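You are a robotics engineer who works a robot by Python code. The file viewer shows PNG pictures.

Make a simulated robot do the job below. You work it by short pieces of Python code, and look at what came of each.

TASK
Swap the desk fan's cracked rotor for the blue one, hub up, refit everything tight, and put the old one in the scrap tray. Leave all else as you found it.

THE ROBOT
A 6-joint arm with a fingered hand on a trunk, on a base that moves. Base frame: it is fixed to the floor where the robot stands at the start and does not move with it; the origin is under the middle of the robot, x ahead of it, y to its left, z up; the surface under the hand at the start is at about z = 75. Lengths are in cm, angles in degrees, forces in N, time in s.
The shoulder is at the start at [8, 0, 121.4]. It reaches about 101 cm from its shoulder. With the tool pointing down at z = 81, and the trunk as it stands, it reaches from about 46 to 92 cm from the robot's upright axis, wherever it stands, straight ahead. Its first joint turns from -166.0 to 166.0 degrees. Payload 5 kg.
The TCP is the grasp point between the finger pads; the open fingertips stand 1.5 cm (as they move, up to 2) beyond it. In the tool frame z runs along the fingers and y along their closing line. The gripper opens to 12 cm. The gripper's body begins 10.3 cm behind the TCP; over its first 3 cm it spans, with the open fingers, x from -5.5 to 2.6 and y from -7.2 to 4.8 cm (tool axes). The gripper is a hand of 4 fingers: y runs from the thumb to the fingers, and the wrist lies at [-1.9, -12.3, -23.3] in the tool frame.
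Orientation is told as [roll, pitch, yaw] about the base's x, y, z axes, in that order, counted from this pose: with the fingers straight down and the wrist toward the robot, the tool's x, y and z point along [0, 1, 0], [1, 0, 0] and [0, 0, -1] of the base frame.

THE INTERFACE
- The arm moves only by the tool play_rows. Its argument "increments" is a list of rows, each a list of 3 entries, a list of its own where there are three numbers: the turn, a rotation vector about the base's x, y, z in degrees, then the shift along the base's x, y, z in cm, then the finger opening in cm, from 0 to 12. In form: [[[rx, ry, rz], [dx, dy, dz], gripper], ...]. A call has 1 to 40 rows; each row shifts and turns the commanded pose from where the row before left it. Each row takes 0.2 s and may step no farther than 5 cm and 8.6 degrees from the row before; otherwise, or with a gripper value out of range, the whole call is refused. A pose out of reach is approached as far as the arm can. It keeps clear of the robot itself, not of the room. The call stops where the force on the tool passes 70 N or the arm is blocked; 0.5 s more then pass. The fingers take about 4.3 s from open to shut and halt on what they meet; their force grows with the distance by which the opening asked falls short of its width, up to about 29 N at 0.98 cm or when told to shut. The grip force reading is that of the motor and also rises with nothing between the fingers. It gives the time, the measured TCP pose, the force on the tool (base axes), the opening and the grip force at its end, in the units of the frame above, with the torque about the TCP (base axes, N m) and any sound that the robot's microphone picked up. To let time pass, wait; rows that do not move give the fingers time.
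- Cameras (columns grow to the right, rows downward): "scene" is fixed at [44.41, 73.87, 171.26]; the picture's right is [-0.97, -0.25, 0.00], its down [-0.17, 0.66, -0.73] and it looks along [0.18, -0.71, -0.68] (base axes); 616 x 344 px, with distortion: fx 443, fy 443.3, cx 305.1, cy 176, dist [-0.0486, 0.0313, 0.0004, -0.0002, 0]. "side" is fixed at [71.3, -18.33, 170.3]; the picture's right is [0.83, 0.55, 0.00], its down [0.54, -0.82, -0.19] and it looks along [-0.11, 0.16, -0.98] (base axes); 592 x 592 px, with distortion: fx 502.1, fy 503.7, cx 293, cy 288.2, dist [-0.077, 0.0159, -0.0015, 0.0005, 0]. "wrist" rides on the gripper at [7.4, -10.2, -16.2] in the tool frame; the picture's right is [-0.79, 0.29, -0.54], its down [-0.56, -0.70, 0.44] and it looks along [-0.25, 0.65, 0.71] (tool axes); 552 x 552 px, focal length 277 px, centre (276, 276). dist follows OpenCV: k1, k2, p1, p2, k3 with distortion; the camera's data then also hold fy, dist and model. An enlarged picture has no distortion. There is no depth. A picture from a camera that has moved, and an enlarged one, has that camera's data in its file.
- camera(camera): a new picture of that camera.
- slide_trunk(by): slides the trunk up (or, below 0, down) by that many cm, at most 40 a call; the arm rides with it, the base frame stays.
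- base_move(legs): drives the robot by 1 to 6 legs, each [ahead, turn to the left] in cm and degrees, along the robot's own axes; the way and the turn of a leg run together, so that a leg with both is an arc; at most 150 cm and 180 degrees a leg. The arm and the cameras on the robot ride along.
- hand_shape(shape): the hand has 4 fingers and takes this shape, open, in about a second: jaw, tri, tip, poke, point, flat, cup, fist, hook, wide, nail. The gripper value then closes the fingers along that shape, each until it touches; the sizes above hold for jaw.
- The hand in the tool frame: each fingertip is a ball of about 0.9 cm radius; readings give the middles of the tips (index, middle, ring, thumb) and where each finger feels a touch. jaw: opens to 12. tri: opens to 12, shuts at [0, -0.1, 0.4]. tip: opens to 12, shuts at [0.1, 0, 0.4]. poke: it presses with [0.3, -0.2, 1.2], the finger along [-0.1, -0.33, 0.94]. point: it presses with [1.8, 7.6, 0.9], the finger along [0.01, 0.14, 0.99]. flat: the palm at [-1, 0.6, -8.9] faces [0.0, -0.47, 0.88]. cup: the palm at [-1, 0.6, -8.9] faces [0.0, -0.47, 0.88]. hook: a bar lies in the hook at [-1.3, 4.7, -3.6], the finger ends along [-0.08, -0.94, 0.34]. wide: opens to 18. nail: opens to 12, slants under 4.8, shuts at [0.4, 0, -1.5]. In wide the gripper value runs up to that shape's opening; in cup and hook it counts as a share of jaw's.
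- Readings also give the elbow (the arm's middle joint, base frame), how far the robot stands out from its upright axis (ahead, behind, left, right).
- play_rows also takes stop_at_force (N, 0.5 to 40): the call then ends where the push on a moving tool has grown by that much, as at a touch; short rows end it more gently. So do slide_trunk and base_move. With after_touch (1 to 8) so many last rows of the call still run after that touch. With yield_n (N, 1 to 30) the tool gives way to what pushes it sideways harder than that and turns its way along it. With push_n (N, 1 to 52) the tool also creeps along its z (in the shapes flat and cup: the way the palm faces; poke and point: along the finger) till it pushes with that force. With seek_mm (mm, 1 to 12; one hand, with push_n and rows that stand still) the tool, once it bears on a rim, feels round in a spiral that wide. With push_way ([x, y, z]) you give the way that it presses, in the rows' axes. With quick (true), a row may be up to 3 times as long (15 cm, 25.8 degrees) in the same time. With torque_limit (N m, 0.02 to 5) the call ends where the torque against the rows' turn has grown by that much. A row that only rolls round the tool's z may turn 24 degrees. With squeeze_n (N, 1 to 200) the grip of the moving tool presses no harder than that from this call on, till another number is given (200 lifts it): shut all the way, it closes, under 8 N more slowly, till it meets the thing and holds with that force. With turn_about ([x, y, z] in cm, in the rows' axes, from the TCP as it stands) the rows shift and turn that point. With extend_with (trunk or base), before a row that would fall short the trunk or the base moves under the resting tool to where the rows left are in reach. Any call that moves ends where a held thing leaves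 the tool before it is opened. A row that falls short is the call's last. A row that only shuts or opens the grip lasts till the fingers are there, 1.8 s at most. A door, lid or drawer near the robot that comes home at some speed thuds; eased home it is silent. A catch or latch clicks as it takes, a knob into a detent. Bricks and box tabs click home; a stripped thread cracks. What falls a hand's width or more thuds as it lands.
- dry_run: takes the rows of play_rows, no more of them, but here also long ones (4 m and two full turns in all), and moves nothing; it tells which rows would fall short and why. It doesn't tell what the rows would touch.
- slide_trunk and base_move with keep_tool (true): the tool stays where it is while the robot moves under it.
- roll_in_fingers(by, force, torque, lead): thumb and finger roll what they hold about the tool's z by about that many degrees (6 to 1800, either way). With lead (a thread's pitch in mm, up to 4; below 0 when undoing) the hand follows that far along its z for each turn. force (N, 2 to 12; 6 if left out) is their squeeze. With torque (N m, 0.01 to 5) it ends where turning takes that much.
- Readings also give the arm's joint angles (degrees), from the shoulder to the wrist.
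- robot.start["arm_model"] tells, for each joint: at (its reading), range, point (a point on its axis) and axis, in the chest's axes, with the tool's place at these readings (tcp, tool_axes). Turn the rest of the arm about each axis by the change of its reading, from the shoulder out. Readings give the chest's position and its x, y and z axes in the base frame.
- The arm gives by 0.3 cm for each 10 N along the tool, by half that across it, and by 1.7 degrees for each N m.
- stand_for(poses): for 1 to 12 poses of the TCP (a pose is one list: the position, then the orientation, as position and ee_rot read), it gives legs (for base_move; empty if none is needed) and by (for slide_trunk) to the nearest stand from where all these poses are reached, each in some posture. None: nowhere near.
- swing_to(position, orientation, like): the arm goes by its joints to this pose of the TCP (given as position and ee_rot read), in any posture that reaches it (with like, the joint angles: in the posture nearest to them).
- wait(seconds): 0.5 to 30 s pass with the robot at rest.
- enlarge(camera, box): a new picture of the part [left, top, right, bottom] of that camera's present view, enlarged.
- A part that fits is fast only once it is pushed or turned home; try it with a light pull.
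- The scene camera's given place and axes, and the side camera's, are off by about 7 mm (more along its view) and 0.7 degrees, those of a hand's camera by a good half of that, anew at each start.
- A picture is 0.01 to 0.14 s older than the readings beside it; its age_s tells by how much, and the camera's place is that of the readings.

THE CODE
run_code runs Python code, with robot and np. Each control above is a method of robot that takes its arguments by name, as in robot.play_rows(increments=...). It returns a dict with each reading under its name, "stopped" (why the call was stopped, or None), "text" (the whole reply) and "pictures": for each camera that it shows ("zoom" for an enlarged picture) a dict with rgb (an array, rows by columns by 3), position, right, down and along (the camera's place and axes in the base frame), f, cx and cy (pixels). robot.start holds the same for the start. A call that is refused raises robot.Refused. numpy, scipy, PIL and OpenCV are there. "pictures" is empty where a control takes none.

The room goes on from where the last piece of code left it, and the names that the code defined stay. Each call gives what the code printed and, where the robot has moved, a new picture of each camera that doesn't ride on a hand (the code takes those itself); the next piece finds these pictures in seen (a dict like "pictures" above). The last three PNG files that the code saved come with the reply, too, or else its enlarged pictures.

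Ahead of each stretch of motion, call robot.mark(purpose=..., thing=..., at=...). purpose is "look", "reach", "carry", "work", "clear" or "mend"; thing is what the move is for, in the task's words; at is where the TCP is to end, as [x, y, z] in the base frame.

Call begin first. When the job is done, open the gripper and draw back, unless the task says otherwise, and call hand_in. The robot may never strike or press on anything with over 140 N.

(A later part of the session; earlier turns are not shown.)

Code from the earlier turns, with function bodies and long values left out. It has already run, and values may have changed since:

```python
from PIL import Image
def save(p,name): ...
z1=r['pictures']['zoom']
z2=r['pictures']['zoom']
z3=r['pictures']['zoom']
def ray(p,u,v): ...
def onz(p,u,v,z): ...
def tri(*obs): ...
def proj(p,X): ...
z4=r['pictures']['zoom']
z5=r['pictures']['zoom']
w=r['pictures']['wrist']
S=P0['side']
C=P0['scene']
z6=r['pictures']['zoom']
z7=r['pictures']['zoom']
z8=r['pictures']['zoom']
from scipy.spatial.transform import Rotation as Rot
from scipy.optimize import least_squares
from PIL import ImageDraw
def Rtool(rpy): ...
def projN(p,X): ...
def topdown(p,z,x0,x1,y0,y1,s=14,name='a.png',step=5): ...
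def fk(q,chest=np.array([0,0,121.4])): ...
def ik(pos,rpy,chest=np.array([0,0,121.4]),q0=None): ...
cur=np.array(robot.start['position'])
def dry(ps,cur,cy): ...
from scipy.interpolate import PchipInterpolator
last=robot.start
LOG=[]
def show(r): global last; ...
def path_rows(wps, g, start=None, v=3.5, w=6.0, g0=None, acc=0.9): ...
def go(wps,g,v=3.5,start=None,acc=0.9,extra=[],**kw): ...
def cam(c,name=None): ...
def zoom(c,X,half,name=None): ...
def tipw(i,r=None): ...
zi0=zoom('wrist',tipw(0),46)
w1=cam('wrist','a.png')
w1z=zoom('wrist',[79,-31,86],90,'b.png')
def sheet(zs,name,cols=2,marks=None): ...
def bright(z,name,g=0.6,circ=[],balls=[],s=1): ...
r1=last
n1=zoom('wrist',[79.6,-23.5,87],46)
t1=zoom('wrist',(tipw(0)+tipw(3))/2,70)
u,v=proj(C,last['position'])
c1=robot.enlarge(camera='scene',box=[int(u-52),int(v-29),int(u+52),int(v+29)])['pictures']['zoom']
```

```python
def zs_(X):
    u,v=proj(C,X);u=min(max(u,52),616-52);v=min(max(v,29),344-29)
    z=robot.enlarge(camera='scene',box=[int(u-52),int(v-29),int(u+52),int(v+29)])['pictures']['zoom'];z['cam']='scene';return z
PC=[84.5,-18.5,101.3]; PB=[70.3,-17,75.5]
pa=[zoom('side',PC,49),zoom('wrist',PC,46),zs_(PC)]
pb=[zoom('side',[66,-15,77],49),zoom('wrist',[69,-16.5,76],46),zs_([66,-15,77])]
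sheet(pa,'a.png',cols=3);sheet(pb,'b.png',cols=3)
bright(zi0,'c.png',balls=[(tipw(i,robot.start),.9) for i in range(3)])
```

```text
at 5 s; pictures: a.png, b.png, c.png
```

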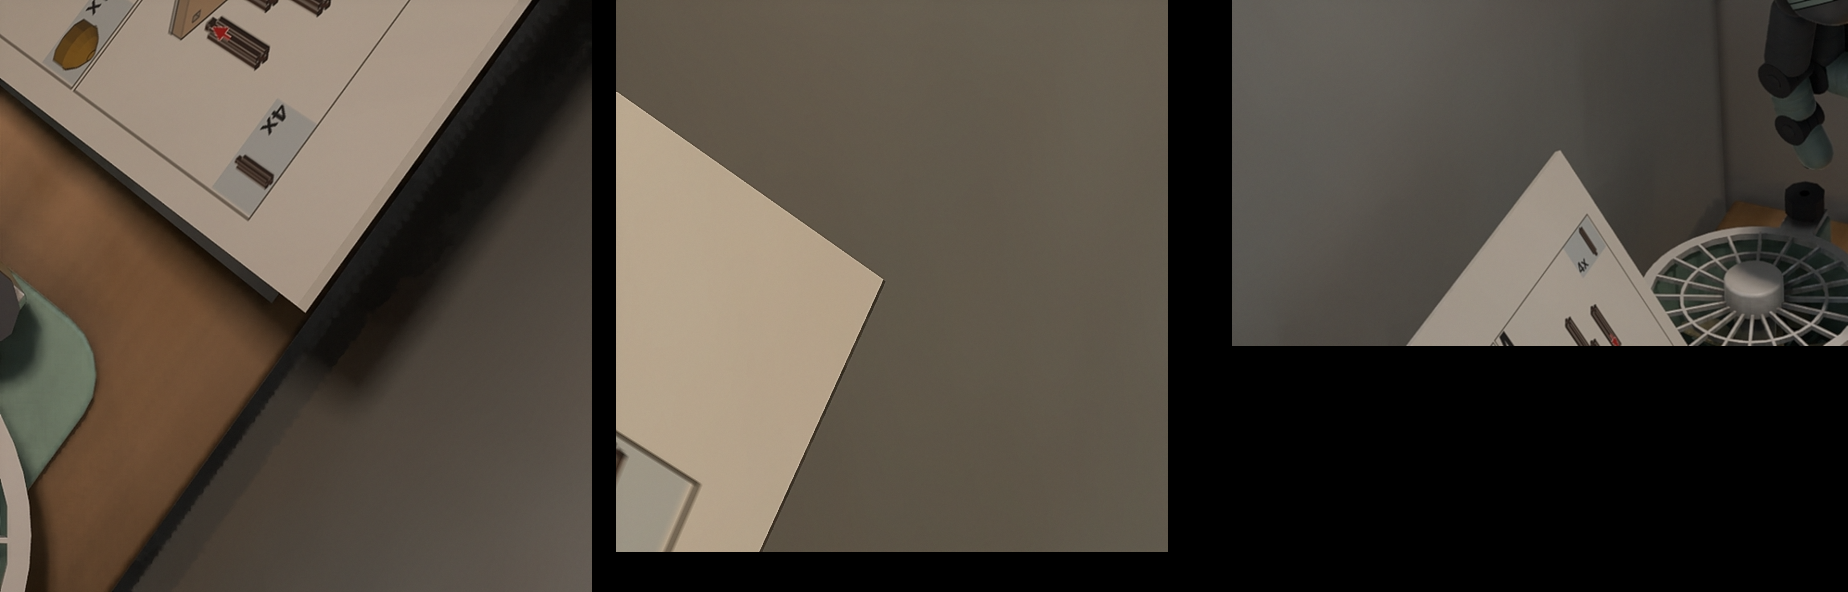

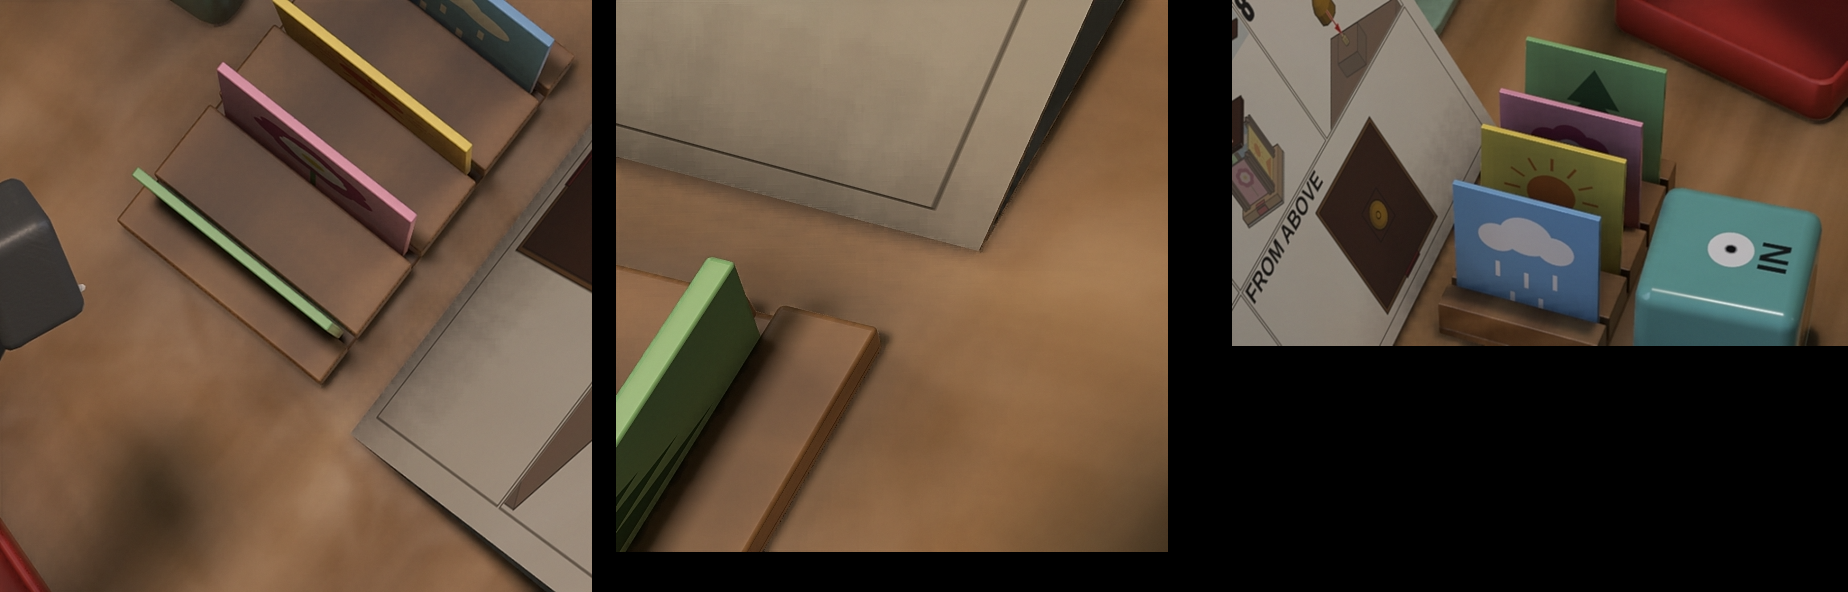

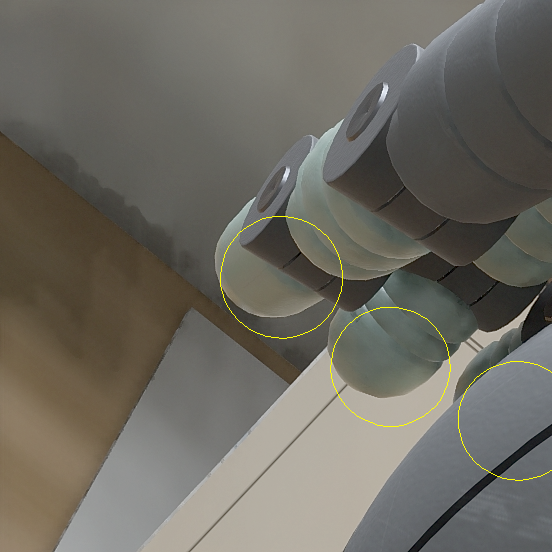

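```python
for z in (z1,z2,z7,z8,S): z['cam']='side'
for z in (z3,z4,z5,c1,C): z['cam']='scene'
for z in (z6,w): z['cam']='wrist'
OBS={
'blue':[(z2,301,284),(z4,255,274),(z6,281,238)],
'nutN':[(z1,432.5,153),(n1,259,278),(w1z,86,181)],
'nutF':[(z1,165,513),(c1,246.3,186.8)],
'knob':[(z8,287,333,4),(c1,196,272,3),(t1,170,153,4)],
'pframe':[(pa[0],248,219),(pa[1],699-616,484),(pa[2],1587-1232,214)],
'pbot':[(pb[0],377,417),(pb[1],934-616,208)],
'pbot2':[(pb[0],354,434),(pb[1],979-616,250)],
'green':[(pb[0],333,329),(pb[1],721-616,261),(pb[2],1527-1232,39)],
}
FIX=[(t1,307,129,tipw(0,r1),.15),(c1,257,144.5,tipw(0,r1),.15),(c1,379.5,185,tipw(3,r1),.15),(zi0,277,256,tipw(0,robot.start),.15),(zi0,388,338,tipw(1,robot.start),.2)]
CAL={c:np.zeros(6) for c in ('side','scene','wrist')}
def cor(p,cal=None):
    e=(cal or CAL)[p['cam']];A=np.array([p['right'],p['down'],p['along']]).T
    B=A@Rot.from_rotvec(np.radians(e[3:])).as_matrix()
    q=dict(p);q['position']=np.array(p['position'])+A@e[:3];q['right'],q['down'],q['along']=B.T;return q
KNOWN={}
def ba(verbose=True):
    names=list(OBS);cams=list(CAL)
    x0=np.r_[np.zeros(18),np.concatenate([tri(*[o[:3] for o in OBS[n]])[0] for n in names])]
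    def f(x):
        cal={c:x[6*i:6*i+6] for i,c in enumerate(cams)};res=[]
        for c in cams: res+=list(cal[c]/(np.array([.5,.5,.9,.45,.45,.45])*(0.55 if c=='wrist' else 1)))
        for j,n in enumerate(names):
            X=x[18+3*j:21+3*j]
            for o in OBS[n]:
                p=o[0];s=o[3] if len(o)>3 else 1.2
                if p['cam']=='wrist': s=np.hypot(s,p['f']*0.0012)
                res+=list((projN(cor(p,cal),X)-o[1:3])/s)
            if n in KNOWN: res+=list((X-KNOWN[n][0])/np.array(KNOWN[n][1]))
        for p,u,v,X,s in FIX:
            res+=list((projN(cor(p,cal),X)-[u,v])/(s*p['f']/np.linalg.norm(X-p['position'])))
        res.append((x[18+3*names.index('nutN')+2]-x[18+3*names.index('nutF')+2])/0.03)
        return np.array(res)
    s=least_squares(f,x0);cov=np.sqrt(np.diag(np.linalg.inv(s.jac.T@s.jac)))
    for i,c in enumerate(cams): CAL[c]=s.x[6*i:6*i+6];print(c,CAL[c],cov[6*i:6*i+6])
    PT={n:s.x[18+3*j:21+3*j] for j,n in enumerate(names)}
    for j,n in enumerate(names): print(n,PT[n],cov[18+3*j:21+3*j],[tuple(np.round(projN(cor(o[0]),PT[n])-o[1:3],1).tolist()) for o in OBS[n]])
    print('fix',[np.round(projN(cor(p),X)-[u,v],1) for p,u,v,X,_ in FIX],'chi2',2*s.cost,len(s.fun)-len(s.x))
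    return PT
PT=ba()
```

```text
side [-0.42 -0.19 -0.26  0.16  0.12 -0.07] [0.31 0.32 0.28 0.21 0.2  0.21]
scene [-0.38  0.38  0.11 -0.27  0.02 -0.03] [0.38 0.38 0.34 0.17 0.18 0.19]
wrist [ 0.25  0.07 -0.46 -0.31 -0.15  0.24] [0.11 0.11 0.25 0.19 0.19 0.19]
blue [80.74 34.55 78.2 ] [0.28 0.17 0.35] [(0.2, -0.1), (-0.2, -0.1), (-0.3, 1.1)]
nutN [ 79.84 -23.37  86.  ] [0.14 0.17 0.21] [(0.7, 0.1), (-0.2, 0.2), (0.3, 1.0)]
nutF [ 78.6  -39.01  86.  ] [0.14 0.2  0.21] [(0.3, -0.1), (0.4, -0.6)]
knob [ 79.28 -31.31  85.52] [0.15 0.19 0.27] [(-0.2, -1.3), (-1.0, 2.1), (4.6, -0.5)]
pframe [ 82.69 -17.5   98.96] [0.13 0.16 0.17] [(-0.4, 0.2), (0.4, -1.1), (0.1, 1.1)]
pbot [ 69.69 -16.49  76.6 ] [0.16 0.16 0.5 ] [(-0.1, 0.5), (-0.8, -0.1)]
pbot2 [ 69.37 -17.3   75.32] [0.16 0.17 0.56] [(-0.3, 0.7), (-1.3, -0.3)]
green [ 67.38 -15.27  84.63] [0.14 0.16 0.21] [(-0.0, -1.0), (1.2, -0.4), (0.1, 0.0)]
fix [array([ 5.1, -4.3]), array([-0.9, -0.5]), array([-0.1, -4.3]), array([-9.3,  8.3]), array([-12.5,  13.9])] chi2 20.652220528591968 29
at 5 s; pictures: none, as the robot has not moved
```

```python
robot.mark(purpose='reach',thing="fan guard's far thumb nut",at=[78.6,-39,85.8])
go([[77.5,-37.5,92.5,-15],[78.6,-39.0,89.0,-15]],4.5)
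r2=last
w2=cam('wrist','a.png')
f2=zoom('wrist',[78.6,-39,87],60); bright(cor(f2),'b.png',circ=[(PT['nutF'],1.2)],balls=[(tipw(0),.9),(tipw(3),.9)],s=2)
n2=zoom('wrist',PT['nutN'],46); k2=zoom('wrist',PT['knob'],46); c2=zs_([78.6,-39,88])
sheet([cor(n2),cor(k2),cor(c2)],'c.png',cols=3,marks=[[PT['nutN']],[PT['knob']],[tipw(0),tipw(3)]])
```

```text
t: 6.9 | position: [78.6, -39.05, 89.02] | ee_rot: [-0.1, 0.1, -14.9] | ft_force: [0.3, -0.8, 0.5] | wrist_torque: [-0.01, -0.01, -0.01] | width: 4.61 | grasp_force: 0.0 | shape: tip | fingertips: [[-0.01, 3.13, 0.44], [-1.21, -0.35, -5.45], [-3.37, -0.76, -6.58], [-0.07, -3.32, 0.4]] | joints allow a turn about the tool's z of: [80.0, -30.0] | chest position: [-0.01, 0.01, 121.4]
at 7 s; pictures: scene, side, a.png, b.png, c.png
```

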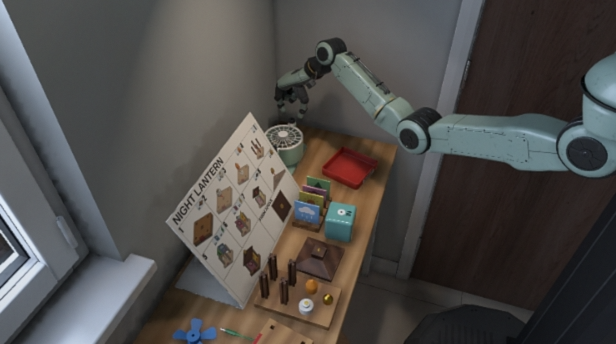

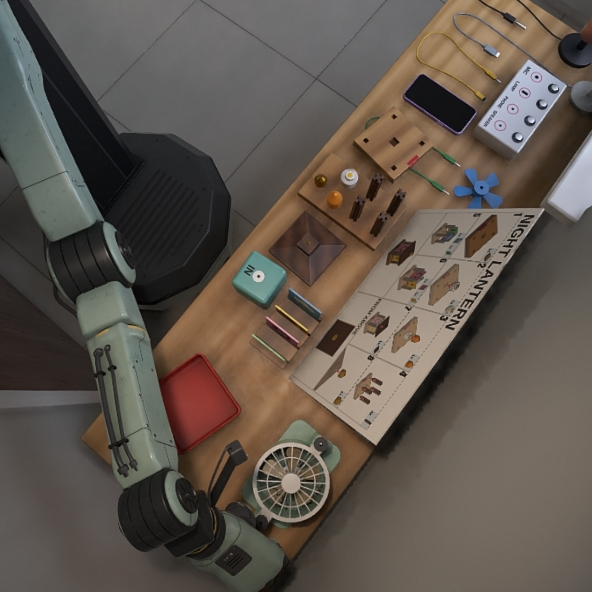

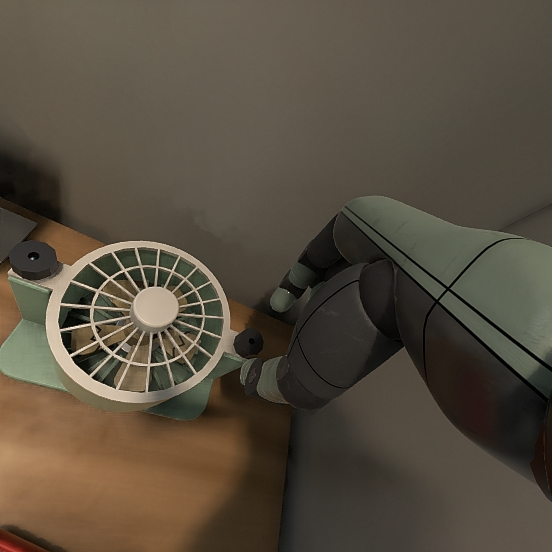

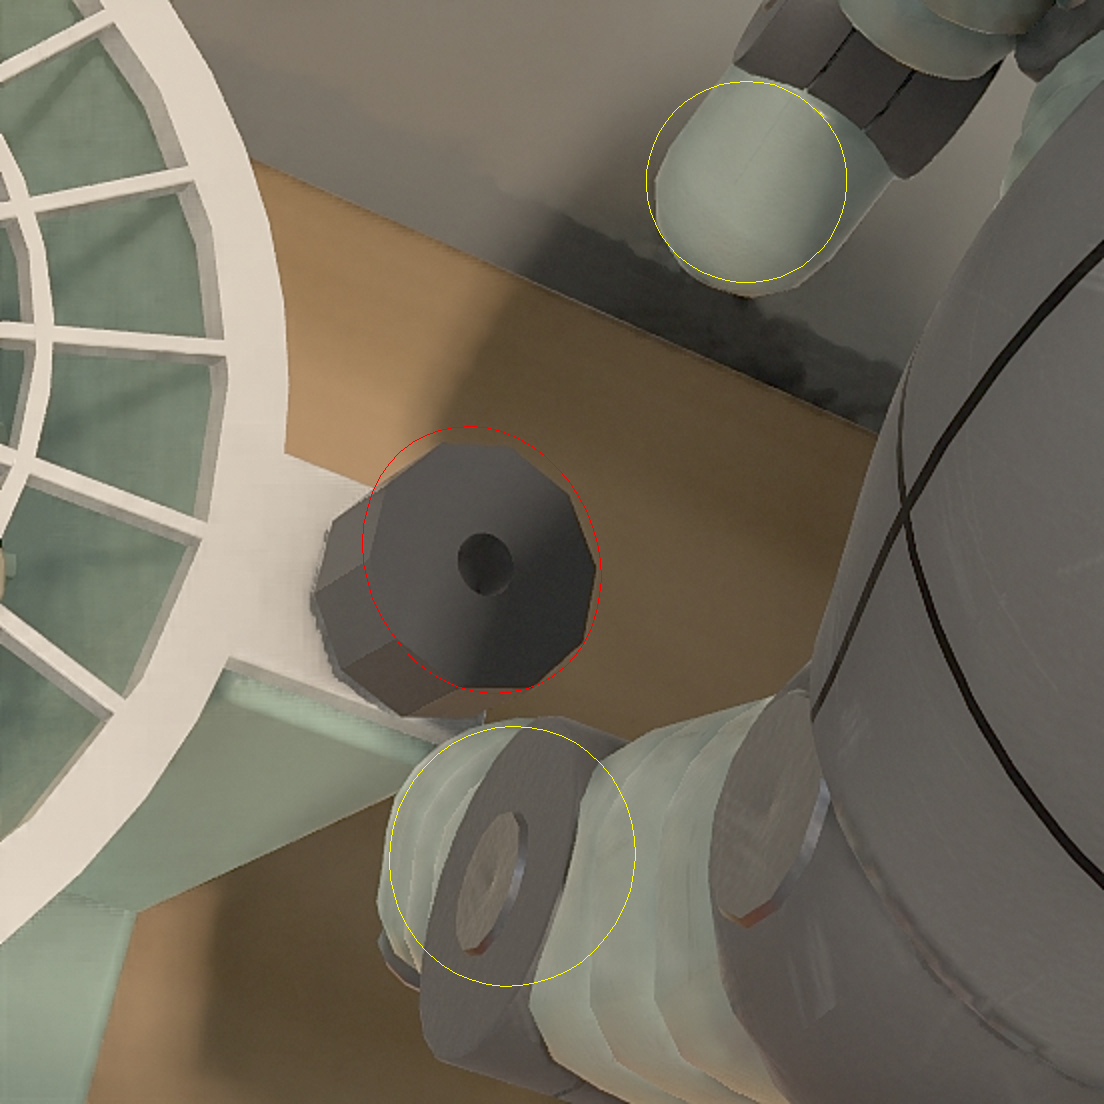

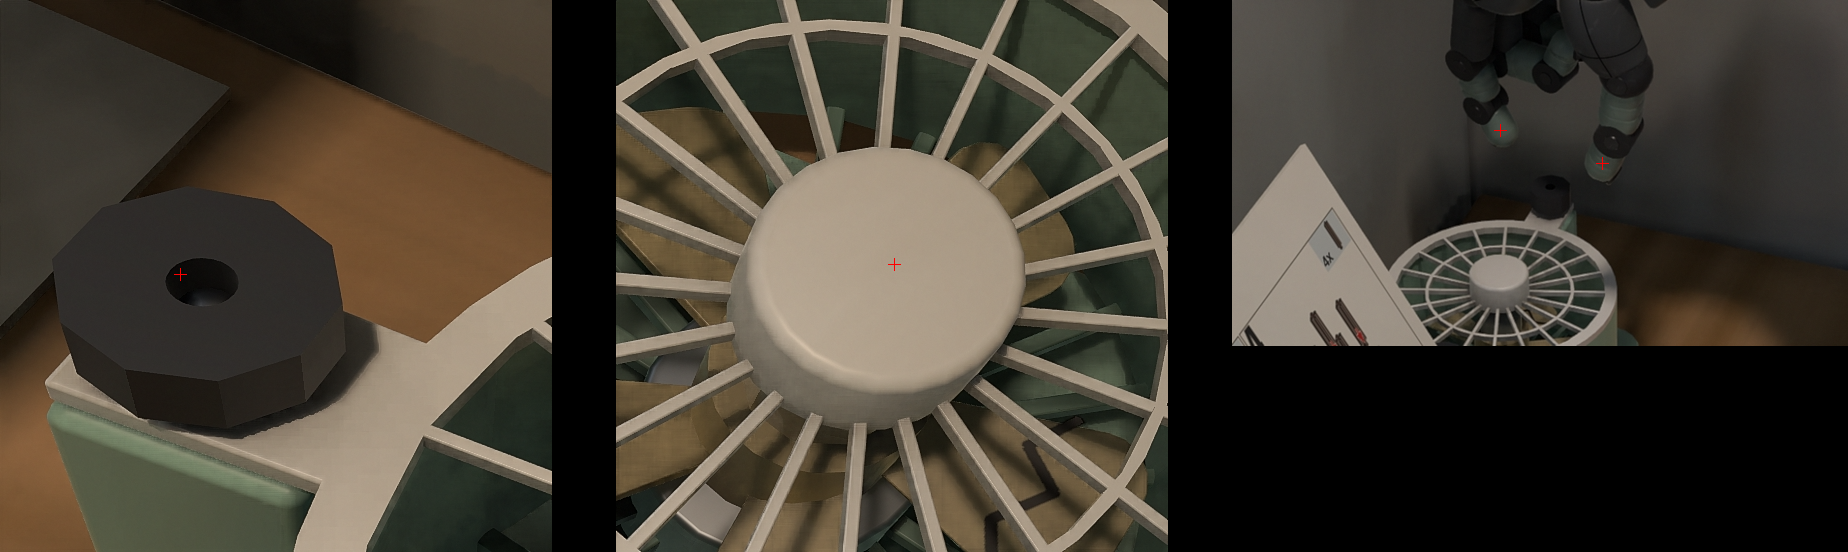

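```python
OBS['nutF'].append((f2,242.7,281.7));OBS['nutN'].append((n2,202,282));OBS['knob'].append((k2,889-616,266,5))
OBS['earN1']=[(n2,427,344),(n1,330,307)];OBS['earN2']=[(n2,321,480),(n1,296,393)]
OBS['stand']=[(n2,228,88),(n1,40,115)]
FIX+=[(f2,377,98,tipw(0,r2),.15),(c2,1502-1232,131,tipw(0,r2),.15),(c2,1603-1232,164,tipw(3,r2),.15)]
PT=ba()
def vert(p,top,bot,z):
    p=cor(p);X=onz(p,*top,z)
    s=least_squares(lambda h:projN(p,X-[0,0,h[0]])-bot,[1.]);return X,s.x,s.fun
print(vert(f2,(184,281.5),(158,297.5),PT['nutF'][2]),vert(f2,(199,320),(171,335),PT['nutF'][2]))
```

```text
side [-0.31 -0.37 -0.41  0.03  0.06 -0.06] [0.3  0.27 0.23 0.18 0.19 0.18]
scene [-0.46  0.18  0.19 -0.36  0.04 -0.07] [0.36 0.35 0.3  0.15 0.17 0.18]
wrist [ 0.23 -0.02 -0.5  -0.43 -0.02  0.16] [0.1  0.08 0.21 0.12 0.17 0.17]
blue [80.76 34.52 78.23] [0.24 0.15 0.28] [(-0.1, 0.0), (-0.2, -0.2), (-0.9, -0.1)]
nutN [ 79.98 -23.46  85.78] [0.11 0.14 0.16] [(1.3, 1.9), (0.7, 1.9), (0.8, 1.9), (-2.1, -0.6)]
nutF [ 78.67 -39.16  85.78] [0.11 0.15 0.16] [(-0.1, 0.2), (0.5, 0.2), (-0.1, -0.4)]
knob [ 79.32 -31.32  85.47] [0.12 0.15 0.22] [(0.4, -4.9), (-1.1, 2.1), (2.7, -0.6), (5.7, -0.4)]
pframe [ 82.74 -17.49  98.96] [0.11 0.14 0.15] [(-0.6, 0.1), (0.5, -0.9), (-0.5, 1.0)]
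pbot [ 69.72 -16.52  76.44] [0.13 0.14 0.48] [(-0.0, 0.1), (-0.2, -0.0)]
pbot2 [ 69.4  -17.34  75.12] [0.14 0.14 0.54] [(-0.1, 0.4), (-0.7, -0.1)]
green [ 67.4  -15.28  84.63] [0.12 0.14 0.18] [(-0.0, -1.5), (1.8, -0.8), (0.4, 0.1)]
earN1 [ 80.88 -25.15  84.17] [0.13 0.14 0.2 ] [(0.1, -0.9), (-0.2, 1.6)]
earN2 [ 78.91 -24.96  84.17] [0.12 0.14 0.2 ] [(-0.0, 0.4), (0.0, -0.6)]
stand [ 88.6  -19.06  75.06] [0.16 0.16 0.24] [(0.2, -0.9), (-0.3, 1.4)]
fix [array([ 3.6, -2.6]), array([-0.2, -0.9]), array([ 0.7, -4.4]), array([-11.4,  10.7]), array([-15. ,  16.2]), array([-5.7, -5.5]), array([-1.2, -1. ]), array([ 0.4, -1.4])] chi2 33.9857440003476 44
(array([ 78.36, -38.03,  85.78]), array([1.06]), array([-0.19, -0.32])) (array([ 77.76, -38.42,  85.78]), array([1.11]), array([0.05, 0.09]))
at 7 s; pictures: none, as the robot has not moved
```

```python
NF=np.array([78.67,-39.16]);NN=np.array([79.98,-23.46])
robot.mark(purpose='reach',thing="fan guard's far thumb nut",at=[*NF,85.7])
go([[*NF,85.7,-15]],3.2,v=1.5,acc=.5)
f3=zoom('wrist',[*NF,85.5],60); bright(cor(f3),'a.png',circ=[(PT['nutF'],1.15)],balls=[(tipw(0),.9),(tipw(3),.9)])
robot.mark(purpose='work',thing="fan guard's far thumb nut",at=[*NF,86.5])
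r=show(robot.roll_in_fingers(by=-360,lead=-1.5))
f4=zoom('wrist',[*NF,85.5],60); bright(cor(f4),'b.png',circ=[(PT['nutF'],1.15)],balls=[(tipw(0),.9),(tipw(3),.9)])
c4=zs_([78.6,-39,87]);bright(cor(c4),'c.png',circ=[(PT['nutF'],1.15)])
```

```text
t: 8.4 | position: [78.88, -39.22, 85.75] | ee_rot: [-0.1, 0.0, -14.9] | ft_force: [-0.1, 0.1, 0.1] | wrist_torque: [0.0, 0.03, -0.04] | width: 3.15 | grasp_force: 0.0 | shape: tip | fingertips: [[0.16, 2.49, 0.5], [-1.08, -0.43, -5.47], [-3.2, -0.83, -6.61], [-0.01, -2.68, 0.41]] | joints allow a turn about the tool's z of: [70.0, -30.0] | chest position: [-0.01, 0.01, 121.4]
t: 37.9 | position: [78.75, -39.5, 85.68] | ee_rot: [-0.4, 0.2, -5.2] | ft_force: [1.4, -1.3, 0.1] | wrist_torque: [-0.01, -0.05, 0.02] | width: 1.14 | grasp_force: 8.6 | shape: tip | fingertips: [[0.25, 1.49, 0.63], [-1.1, -0.31, -6.92], [-3.3, -0.46, -7.79], [0.11, -1.98, 0.36]] | touch: [[0.2, 0.94, 0.59], -, -, [0.3, -1.3, 0.43]] | chest position: [0.23, -0.09, 121.38] | fingers rolled: -68.0 | strokes: 3 | stopped: the arm has no room for the strokes
at 38 s; pictures: scene, side, a.png, b.png, c.png
```

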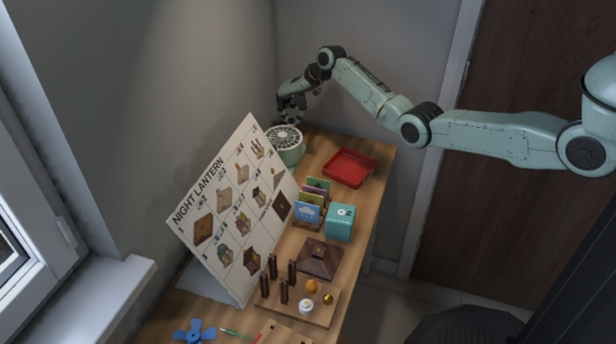

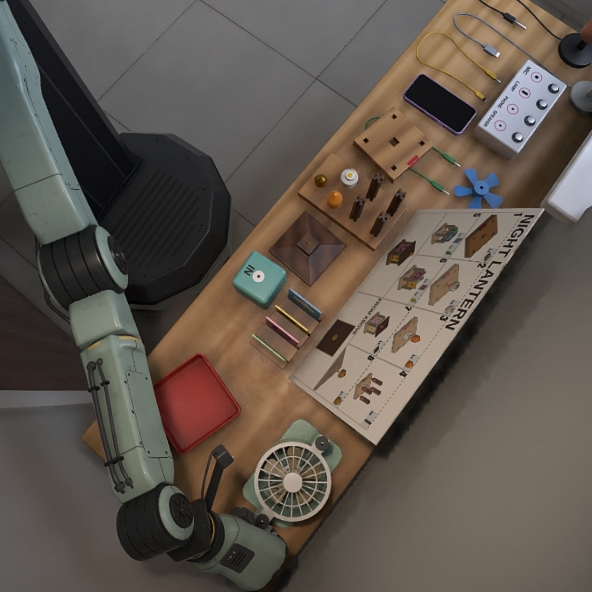

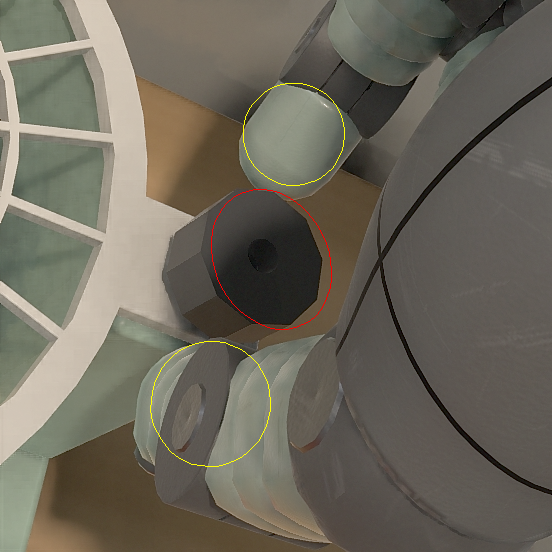

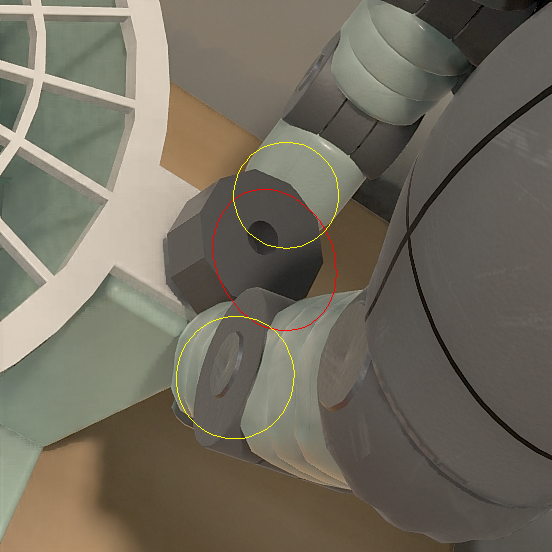

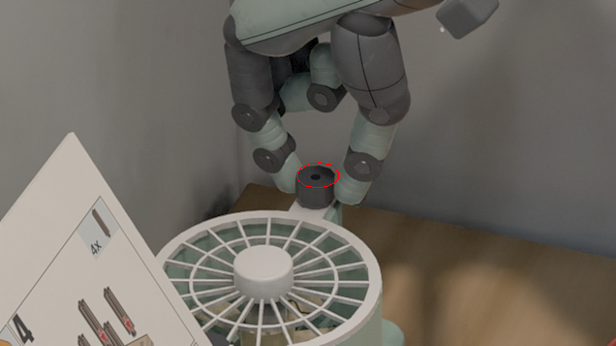

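```python
print(r['text']);print(LOG[-2]['text'])
zz=robot.enlarge(camera='side',box=[230,410,350,540])['pictures']['zoom'];zz['cam']='side';save(zz,'a.png')
w4=cam('wrist','b.png')
Sc=cor(S)
for uv in [(230,196),(229,247),(196,287),(150,304),(103,301),(214,158),(175,135)]:
    print(uv,onz(Sc,*uv,10),onz(Sc,*uv,25))
print('table edge',onz(Sc,82,438,75),onz(Sc,200,298,75),onz(Sc,300,182,75))
for ch in ([0,0,121.4],[8,0,121.4],[8,0,116],[10,-4,121.4],[8,-8,121.4]):
    print(ch)
    for yaw in (-75,-45,-15,15,45):
        print('  ',yaw,*ik(np.array([78.7,-39.2,85.7]),[0,0,yaw],np.array(ch),q0=[30,50,0,60,0,-75,0]))
zc=robot.enlarge(camera='scene',box=[250,60,616,344])['pictures']['zoom'];zc['cam']='scene';bright(zc,'c.png',s=2)
```

```text
t: 37.9
position: [78.75, -39.5, 85.68]
ee_rot: [-0.4, 0.2, -5.2]
ft_force: [1.4, -1.3, 0.1]
wrist_torque: [-0.01, -0.05, 0.02]
width: 1.14
grasp_force: 8.6
shape: tip
fingertips: [[0.25, 1.49, 0.63], [-1.1, -0.31, -6.92], [-3.3, -0.46, -7.79], [0.11, -1.98, 0.36]]
touch: [[0.2, 0.94, 0.59], -, -, [0.3, -1.3, 0.43]]
joint angles: [34.4, 59.5, 0.0, 45.5, 17.5, -72.4, -29.7]
elbow: [38.66, -20.92, 104.01]
trunk travel left (down, up): [-49.3, 34.7]
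robot x, y, heading: [-0.03, 0.14, -0.1]
stands out: [84.1, 29.6, 33.8, 46.0]
chest position: [0.23, -0.09, 121.38]
chest axes: [[1.0, 0.0001, -0.0004], [-0.0001, 1.0, 0.0005], [0.0004, -0.0005, 1.0]]
fingers rolled: -68.0
strokes: 3
stopped: the arm has no room for the strokes
t: 8.4
position: [78.88, -39.22, 85.75]
ee_rot: [-0.1, 0.0, -14.9]
ft_force: [-0.1, 0.1, 0.1]
wrist_torque: [0.0, 0.03, -0.04]
width: 3.15
grasp_force: 0.0
shape: tip
fingertips: [[0.16, 2.49, 0.5], [-1.08, -0.43, -5.47], [-3.2, -0.83, -6.61], [-0.01, -2.68, 0.41]]
joint angles: [32.9, 56.3, 0.0, 51.9, 11.0, -72.8, -17.9]
elbow: [38.06, -19.44, 101.93]
joints allow a turn about the tool's z of: [70.0, -30.0]
trunk travel left (down, up): [-49.3, 34.7]
robot x, y, heading: [-0.03, 0.14, -0.1]
stands out: [84.5, 29.6, 33.8, 45.6]
chest position: [-0.01, 0.01, 121.4]
chest axes: [[1.0, 0.0, -0.0001], [0.0, 1.0, 0.0002], [0.0001, -0.0002, 1.0]]
(230, 196) [18.11 22.76 10.  ] [23.03 18.94 25.  ]
(229, 247) [28.14  7.94 10.  ] [32.13  5.49 25.  ]
(196, 287) [26.88 -9.13 10.  ] [30.99 -9.98 25.  ]
(150, 304) [ 17.6 -22.1  10. ] [ 22.57 -21.74  25.  ]
(103, 301) [  3.99 -30.01  10.  ] [ 10.23 -28.91  25.  ]
(214, 158) [ 5.43 31.08 10.  ] [11.54 26.48 25.  ]
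(175, 135) [-11.17  30.63  10.  ] [-3.52 26.07 25.  ]
table edge [ 43.45 -48.21  75.  ] [ 46.59 -14.15  75.  ] [49.58 16.52 75.  ]
[0, 0, 121.4]
   -75 [ 22.96  60.55   0.    43.06 -28.79 -80.11  51.06] 1.157313224411476e-08 [ 42.39 -14.58 104.76]
   -45 [ 27.72  54.25   0.    56.17 -10.67 -74.95  16.75] 8.24378826604797e-12 [ 39.24 -16.43 100.76]
   -15 [ 33.    56.39   0.    51.76  11.22 -72.83 -17.9 ] 8.058118248138496e-11 [ 38.22 -19.64 102.09]
   15 [ 36.71  73.    -0.    16.44  30.72 -67.62 -58.08] 1.087193665686204e-12 [ 40.11 -23.96 113.21]
   45 [ 37.69  75.5   -0.    11.92  36.76 -77.87 -86.58] 4.6248243814116625 [ 39.95 -24.7  114.96]
[8, 0, 121.4]
   -75 [ 25.76  46.64  -0.    71.69 -27.14 -91.91  41.84] 2.283957742608492e-12 [ 45.05 -14.02  96.27]
   -45 [ 31.19  43.09  -0.    78.82  -8.28 -85.76  11.72] 8.054301379568521e-11 [ 42.2  -15.87  94.32]
   -15 [ 36.97  45.15   0.    74.71  13.06 -85.04 -19.01] 3.756681602247693e-10 [ 41.23 -19.    95.44]
   15 [ 40.76  52.87  -0.    59.04  29.84 -89.07 -50.1 ] 2.0522744591104162e-10 [ 42.35 -22.72  99.91]
   45 [ 41.65  75.07   0.    11.92  37.06 -85.54 -89.14] 0.033903651656238334 [ 46.13 -26.81 114.66]
[8, 0, 116]
   -75 [ 25.76  50.29  -0.    74.15 -27.37 -97.33  39.04] 2.6462162588382793e-12 [ 46.43 -14.69  92.97]
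   -45 [ 31.19  46.99   0.    81.13  -8.27 -91.91  10.83] 1.089885864407536e-09 [ 43.72 -16.79  91.06]
   -15 [ 36.97  48.89  -0.    77.1   13.01 -91.02 -17.62] 2.5934121148054492e-09 [ 42.53 -19.98  92.16]
   15 [ 40.76  56.06  -0.    61.9   29.93 -94.32 -47.08] 1.8580161330288274e-10 [ 43.21 -23.47  96.48]
   45 [ 41.65  72.25  -0.    27.13  37.12 -95.48 -81.67] 6.25750039737766e-10 [ 45.85 -26.56 107.28]
[10, -4, 121.4]
   -75 [ 23.17  41.73   0.    81.52 -28.49 -97.29  41.52] 3.874017340863719e-12 [ 45.56 -15.8   93.6 ]
   -45 [ 28.82  38.22   0.    88.44  -9.66 -90.75  12.91] 2.219556107411388e-09 [ 42.72 -17.61  91.81]
   -15 [ 35.03  39.76   0.    85.41  11.9  -89.88 -16.26] 1.914260140880273e-09 [ 41.75 -20.66  92.58]
   15 [ 39.21  46.14  -0.    72.73  29.31 -94.43 -45.44] 9.108698973035046e-12 [ 42.81 -24.26  95.98]
   45 [  40.29   57.34    0.     49.77   37.64 -100.83  -75.87] 1.2335964861842176e-10 [ 45.73 -27.52 102.7 ]
[8, -8, 121.4]
   -75 [ 18.97  42.31  -0.    80.38 -30.31 -98.53  44.9 ] 2.53317447331615e-11 [ 44.61 -17.84  93.9 ]
   -45 [ 24.39  38.21  -0.    88.44 -12.24 -91.43  16.41] 6.455445316332675e-09 [ 41.7  -19.66  91.81]
   -15 [ 30.7   39.13   0.    86.64   9.37 -89.82 -12.68] 1.0418542952800464e-09 [ 40.67 -22.65  92.27]
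   15 [ 35.23  44.93  -0.    75.15  27.62 -93.85 -41.8 ] 1.3884111176376785e-12 [ 41.72 -26.17  95.31]
   45 [  36.68   55.37   -0.     53.88   37.26 -100.43  -71.78] 4.636463262434951e-12 [ 44.62 -29.33 101.45]
at 38 s; pictures: a.png, b.png, c.png
```

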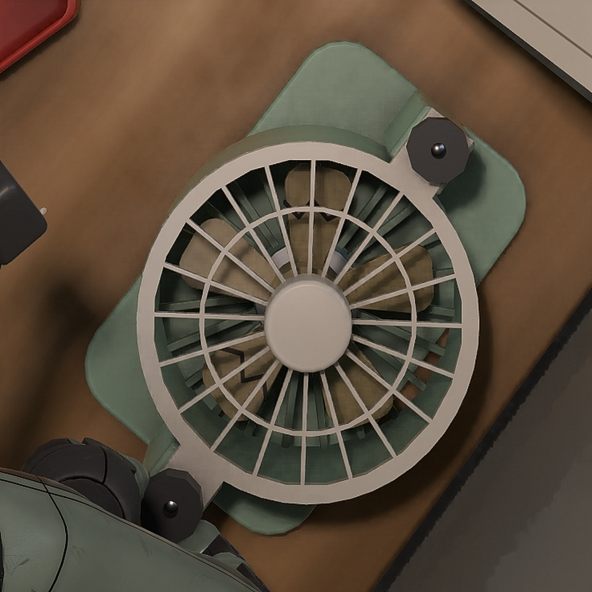

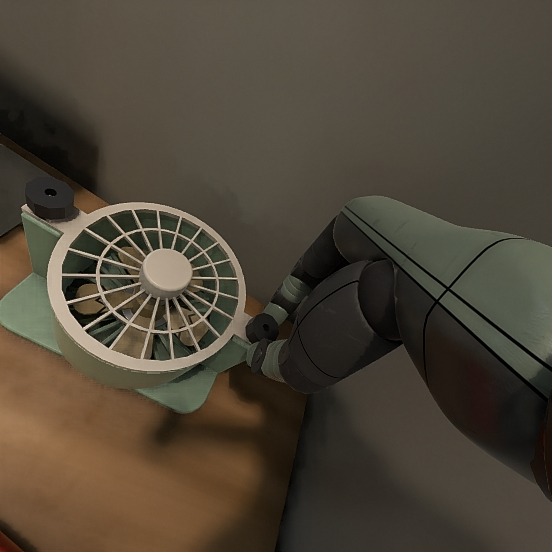

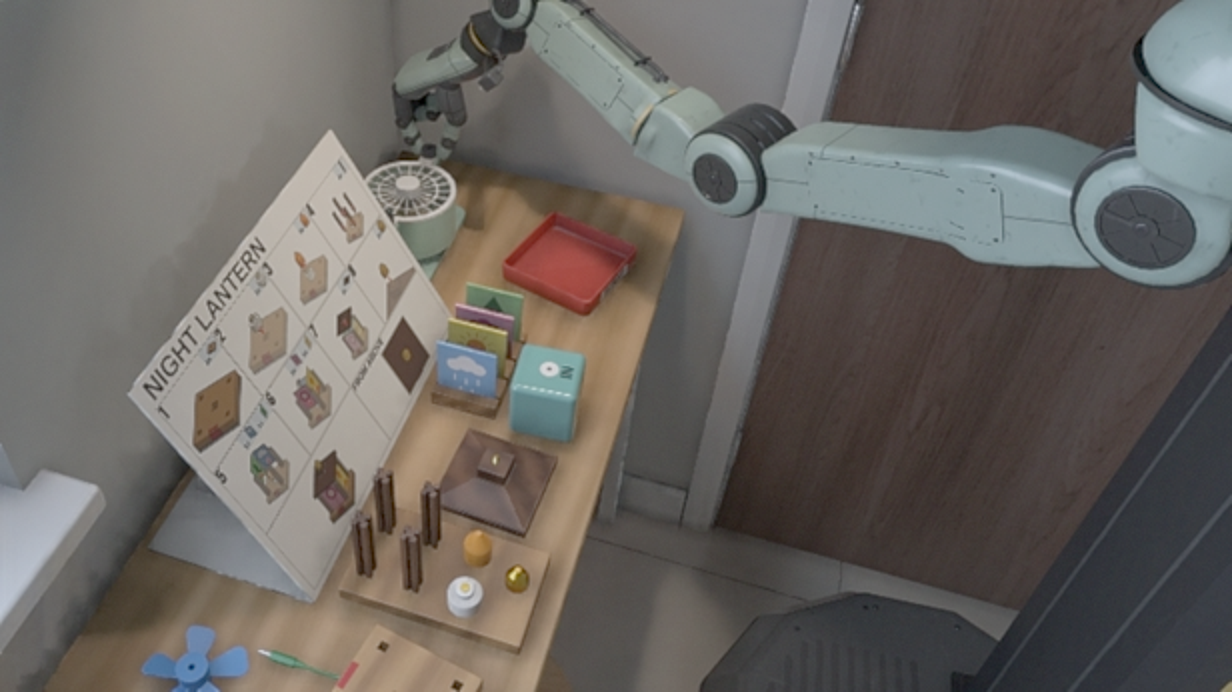

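```python
print('wall',onz(cor(zc),360,263,0),onz(cor(zc),310,253,0),onz(cor(zc),341,261,0))
robot.mark(purpose='mend',thing="fan guard's far thumb nut",at=[78.8,-38.9,85.7])
show(robot.play_rows(increments=[[[0,0,0],[0,0,0],4.0]]))
r=show(robot.base_move(legs=[[10,0]],keep_tool=True));print(r['robot x, y, heading'],r['joint angles'])
zz=robot.enlarge(camera='side',box=[230,410,350,540])['pictures']['zoom'];zz['cam']='side';save(zz,'a.png')
f5=zoom('wrist',[*NF,85.5],60); bright(cor(f5),'b.png',circ=[(PT['nutF'],1.15)],balls=[(tipw(0),.9),(tipw(3),.9)])
```

```text
wall [ 26.38 -49.96   0.  ] [ 45.37 -49.68   0.  ] [ 33.44 -49.04   0.  ]
t: 39.6 | position: [78.7, -39.5, 85.72] | ee_rot: [-0.4, 0.1, -5.4] | ft_force: [0.1, 0.5, 0.5] | mean force: [0.52, -0.37, -0.46] | wrist_torque: [-0.03, 0.0, 0.0] | width: 3.97 | grasp_force: 0.1 | shape: tip | fingertips: [[0.01, 2.99, 0.51], [-1.07, -0.51, -5.66], [-3.31, -0.78, -6.59], [-0.03, -3.03, 0.39]] | joints allow a turn about the tool's z of: [80.0, -10.0] | chest position: [0.19, -0.05, 121.38]
t: 42.3 | position: [78.7, -39.47, 85.81] | ee_rot: [-0.4, 0.1, -5.4] | ft_force: [1.0, 0.3, -1.0] | wrist_torque: [0.02, -0.01, 0.0] | width: 3.97 | grasp_force: 0.0 | shape: tip | fingertips: [[0.01, 2.99, 0.51], [-1.16, -0.35, -5.57], [-3.31, -0.78, -6.59], [-0.03, -3.03, 0.39]] | chest position: [9.91, -0.02, 121.44]
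[9.57, -0.13, -0.3] [39.7, 45.0, 0.0, 75.2, 19.6, -88.4, -29.3]
at 42 s; pictures: scene, side, a.png, b.png
```

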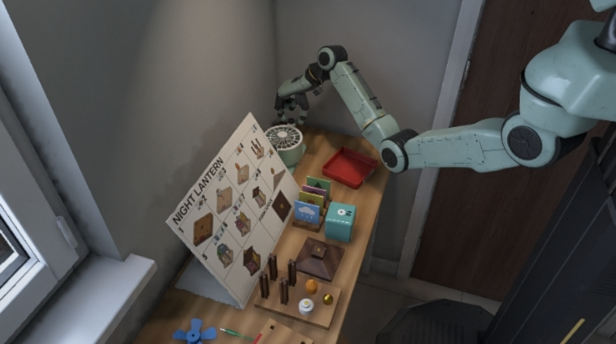

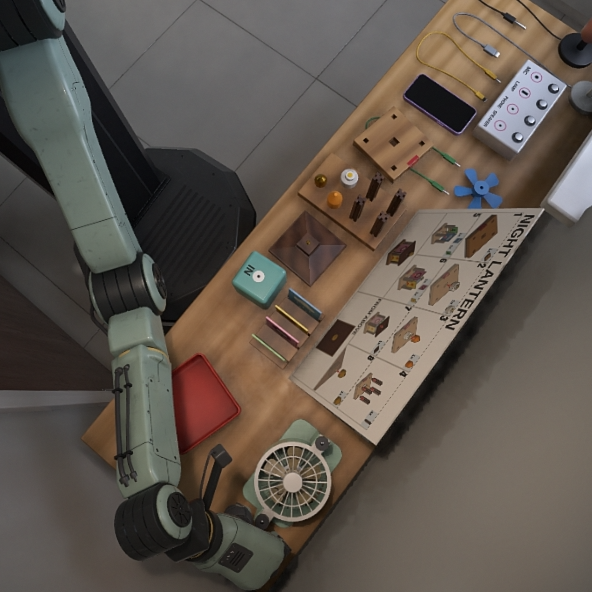

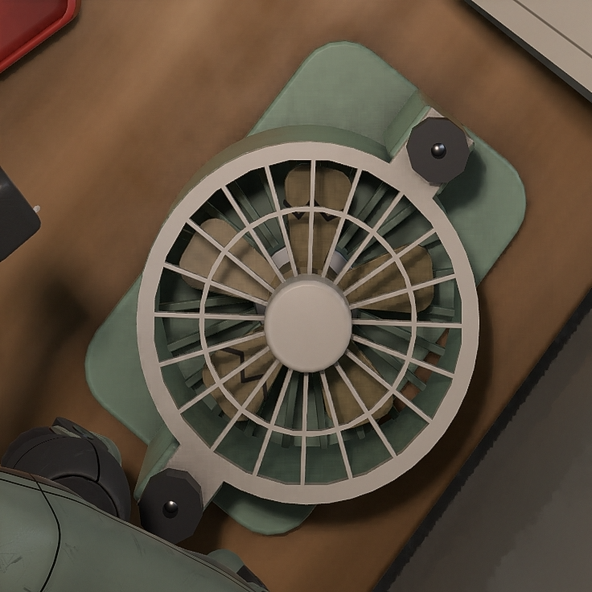

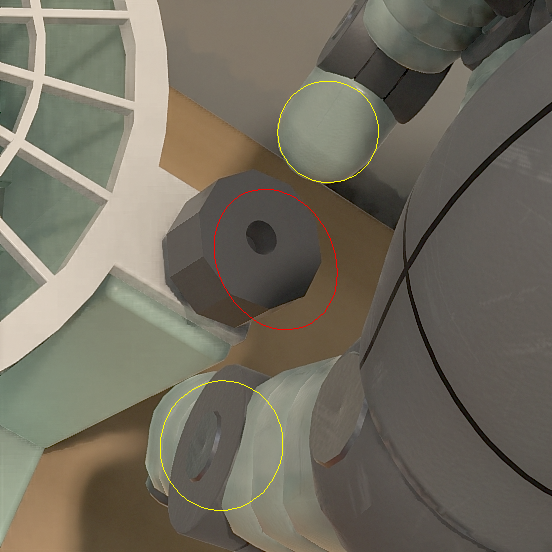

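```python
OBS['nutF'].append((f3,262,256))
OBS['nutF2']=[(f5,261.5,237),(f4,263.5,237.5),(zz,171,508)]
PT=ba()
print(onz(cor(zz),438,150,PT['nutN'][2]))
print(onz(cor(f3),262,256,85.78),onz(cor(f2),242.7,281.7,85.78),onz(cor(f5),261.5,237,85.78),onz(cor(f4),263.5,237.5,85.78))
for i in range(3):
    rr=robot.camera(camera='wrist');print(rr.keys(),rr['pictures']['wrist']['position'],rr['pictures']['wrist']['along'].tolist())
```

```text
side [-0.28 -0.23 -0.45  0.21  0.04 -0.11] [0.3  0.27 0.22 0.17 0.19 0.18]
scene [-0.36  0.01  0.02 -0.44  0.02 -0.12] [0.36 0.35 0.29 0.15 0.16 0.18]
wrist [ 0.29 -0.01 -0.64 -0.38 -0.2   0.2 ] [0.09 0.08 0.18 0.12 0.16 0.16]
blue [80.65 34.64 78.35] [0.23 0.13 0.27] [(-0.1, 0.1), (-0.1, -0.2), (-0.9, -0.3)]
nutN [ 79.94 -23.36  85.82] [0.1  0.12 0.15] [(1.5, 2.4), (-0.1, 2.1), (0.4, 2.0), (-1.9, -0.4)]
nutF [ 78.62 -39.03  85.81] [0.1  0.13 0.15] [(-0.1, -0.1), (0.6, 0.8), (-4.8, -1.5), (5.0, 0.5)]
knob [ 79.28 -31.23  85.51] [0.11 0.13 0.21] [(-0.4, -3.3), (-1.0, 2.1), (2.4, -0.5), (3.6, -1.0)]
pframe [ 82.71 -17.41  99.05] [0.1  0.13 0.13] [(-0.6, 0.2), (-0.2, -0.6), (-0.6, 0.4)]
pbot [ 69.65 -16.4   76.48] [0.13 0.12 0.46] [(-0.0, 0.1), (-0.2, -0.0)]
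pbot2 [ 69.33 -17.22  75.17] [0.13 0.12 0.52] [(-0.1, 0.4), (-0.8, -0.1)]
green [ 67.33 -15.18  84.7 ] [0.11 0.12 0.17] [(-0.4, -1.8), (2.1, -1.5), (0.5, 0.3)]
earN1 [ 80.84 -25.05  84.22] [0.12 0.12 0.19] [(0.1, -1.0), (-0.2, 1.7)]
earN2 [ 78.86 -24.86  84.23] [0.11 0.12 0.19] [(-0.0, 0.2), (0.0, -0.3)]
stand [ 88.56 -18.91  75.14] [0.16 0.14 0.23] [(0.2, -0.9), (-0.3, 1.4)]
nutF2 [ 78.7  -38.69  86.06] [0.12 0.12 0.17] [(1.7, 0.2), (-1.2, 0.2), (0.5, -0.3)]
fix [array([ 3.8, -2.5]), array([-0.4, -1. ]), array([ 0.3, -4.4]), array([-10.8,  12. ]), array([-14.8,  17. ]), array([-5.4, -5.4]), array([-1.1, -1.4]), array([ 0.2, -1.7])] chi2 51.13064729894939 49
[ 79.96 -23.12  85.82]
[ 78.62 -38.95  85.78] [ 78.64 -39.14  85.78] [ 78.85 -38.79  85.78] [ 78.88 -38.84  85.78]
dict_keys(['stopped', 'text', 'taken', 'pictures']) [ 69.42 -31.13 101.87] [0.6253, -0.3152, -0.7139]
dict_keys(['stopped', 'text', 'taken', 'pictures']) [ 69.42 -31.13 101.87] [0.6253, -0.3152, -0.7139]
dict_keys(['stopped', 'text', 'taken', 'pictures']) [ 69.42 -31.13 101.87] [0.6253, -0.3152, -0.7139]
at 42 s; pictures: none, as the robot has not moved
```

```python
def go(wps,g,v=3.5,start=None,acc=0.9,extra=[],level=True,g0=None,**kw):
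    rows=path_rows(wps,g,v=v,start=start,acc=acc,g0=g0)
    e=np.array(last['ee_rot'])
    if level and np.hypot(e[0],e[1])>0.28:
        rv=(Rot.from_euler('xyz',[0,0,e[2]],degrees=True)*Rot.from_euler('xyz',e,degrees=True).inv()).as_rotvec(degrees=True)
        k=min(len(rows),3)
        for rw in rows[:k]: rw[0][0]+=float(rv[0]/k);rw[0][1]+=float(rv[1]/k)
    return show(robot.play_rows(increments=rows+extra,**kw))
def sidefan(name=None):
    z=robot.enlarge(camera='side',box=[230,410,350,540])['pictures']['zoom'];z['cam']='side'
    if name: save(z,name)
    return z
NF=np.array([78.8,-38.8])
robot.mark(purpose='reach',thing="fan guard's far thumb nut",at=[*NF,85.75])
go([[*NF,85.75,-25]],3.2,v=1.5,acc=.6)
f6=zoom('wrist',[*NF,85.5],60); bright(cor(f6),'a.png',circ=[([*NF,85.85],1.15)],balls=[(tipw(0),.9),(tipw(3),.9)])
```

```text
t: 43.6 | position: [78.87, -38.83, 85.84] | ee_rot: [0.1, 0.0, -25.0] | ft_force: [-1.1, -0.3, -0.5] | wrist_torque: [0.0, 0.03, 0.0] | width: 3.09 | grasp_force: 0.0 | shape: tip | fingertips: [[0.12, 2.44, 0.56], [-1.14, -0.49, -5.58], [-3.28, -0.8, -6.45], [0.0, -2.6, 0.3]] | joints allow a turn about the tool's z of: [110.0, -70.0] | chest position: [9.92, -0.01, 121.44]
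at 44 s; pictures: scene, side, a.png
```

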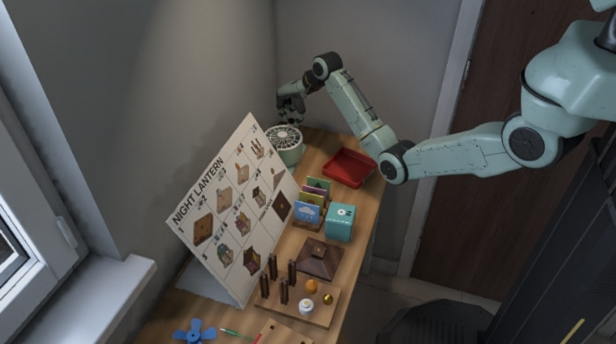

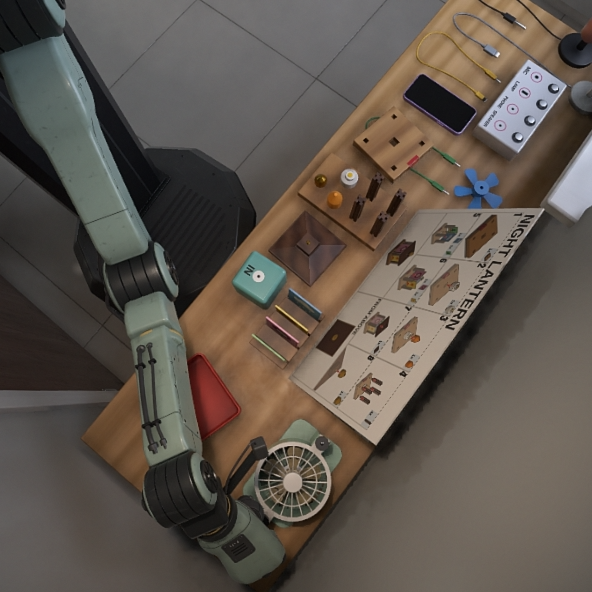

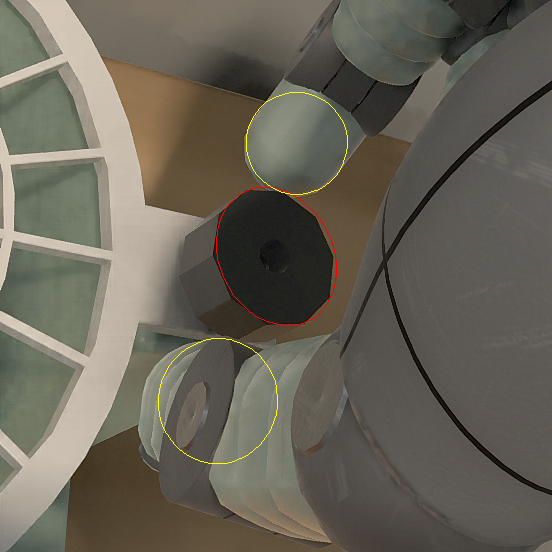

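```python
robot.mark(purpose='work',thing="fan guard's far thumb nut",at=[*NF,86.5])
r=show(robot.roll_in_fingers(by=-720,lead=-1.5))
f7=zoom('wrist',[*NF,85.5],60); bright(cor(f7),'a.png',circ=[([*NF,85.85],1.15)],balls=[(tipw(0),.9),(tipw(3),.9)])
c7=zs_([78.6,-39,87]);bright(cor(c7),'b.png',circ=[([*NF,85.85],1.15)],s=2)
zz2=sidefan('c.png')
```

```text
t: 115.3 | position: [78.97, -38.96, 86.34] | ee_rot: [-0.3, 0.3, 24.4] | ft_force: [-0.1, -0.9, 0.5] | mean force: [0.12, 0.19, -0.44] | wrist_torque: [-0.01, 0.01, 0.01] | width: 4.3 | grasp_force: 0.0 | shape: tip | fingertips: [[0.04, 3.29, 0.47], [-1.12, -0.58, -5.62], [-3.28, -0.8, -6.45], [-0.01, -3.2, 0.37]] | chest position: [9.93, -0.02, 121.44] | fingers rolled: -530.0 | strokes: 6
at 115 s; pictures: scene, side, a.png, b.png, c.png
```

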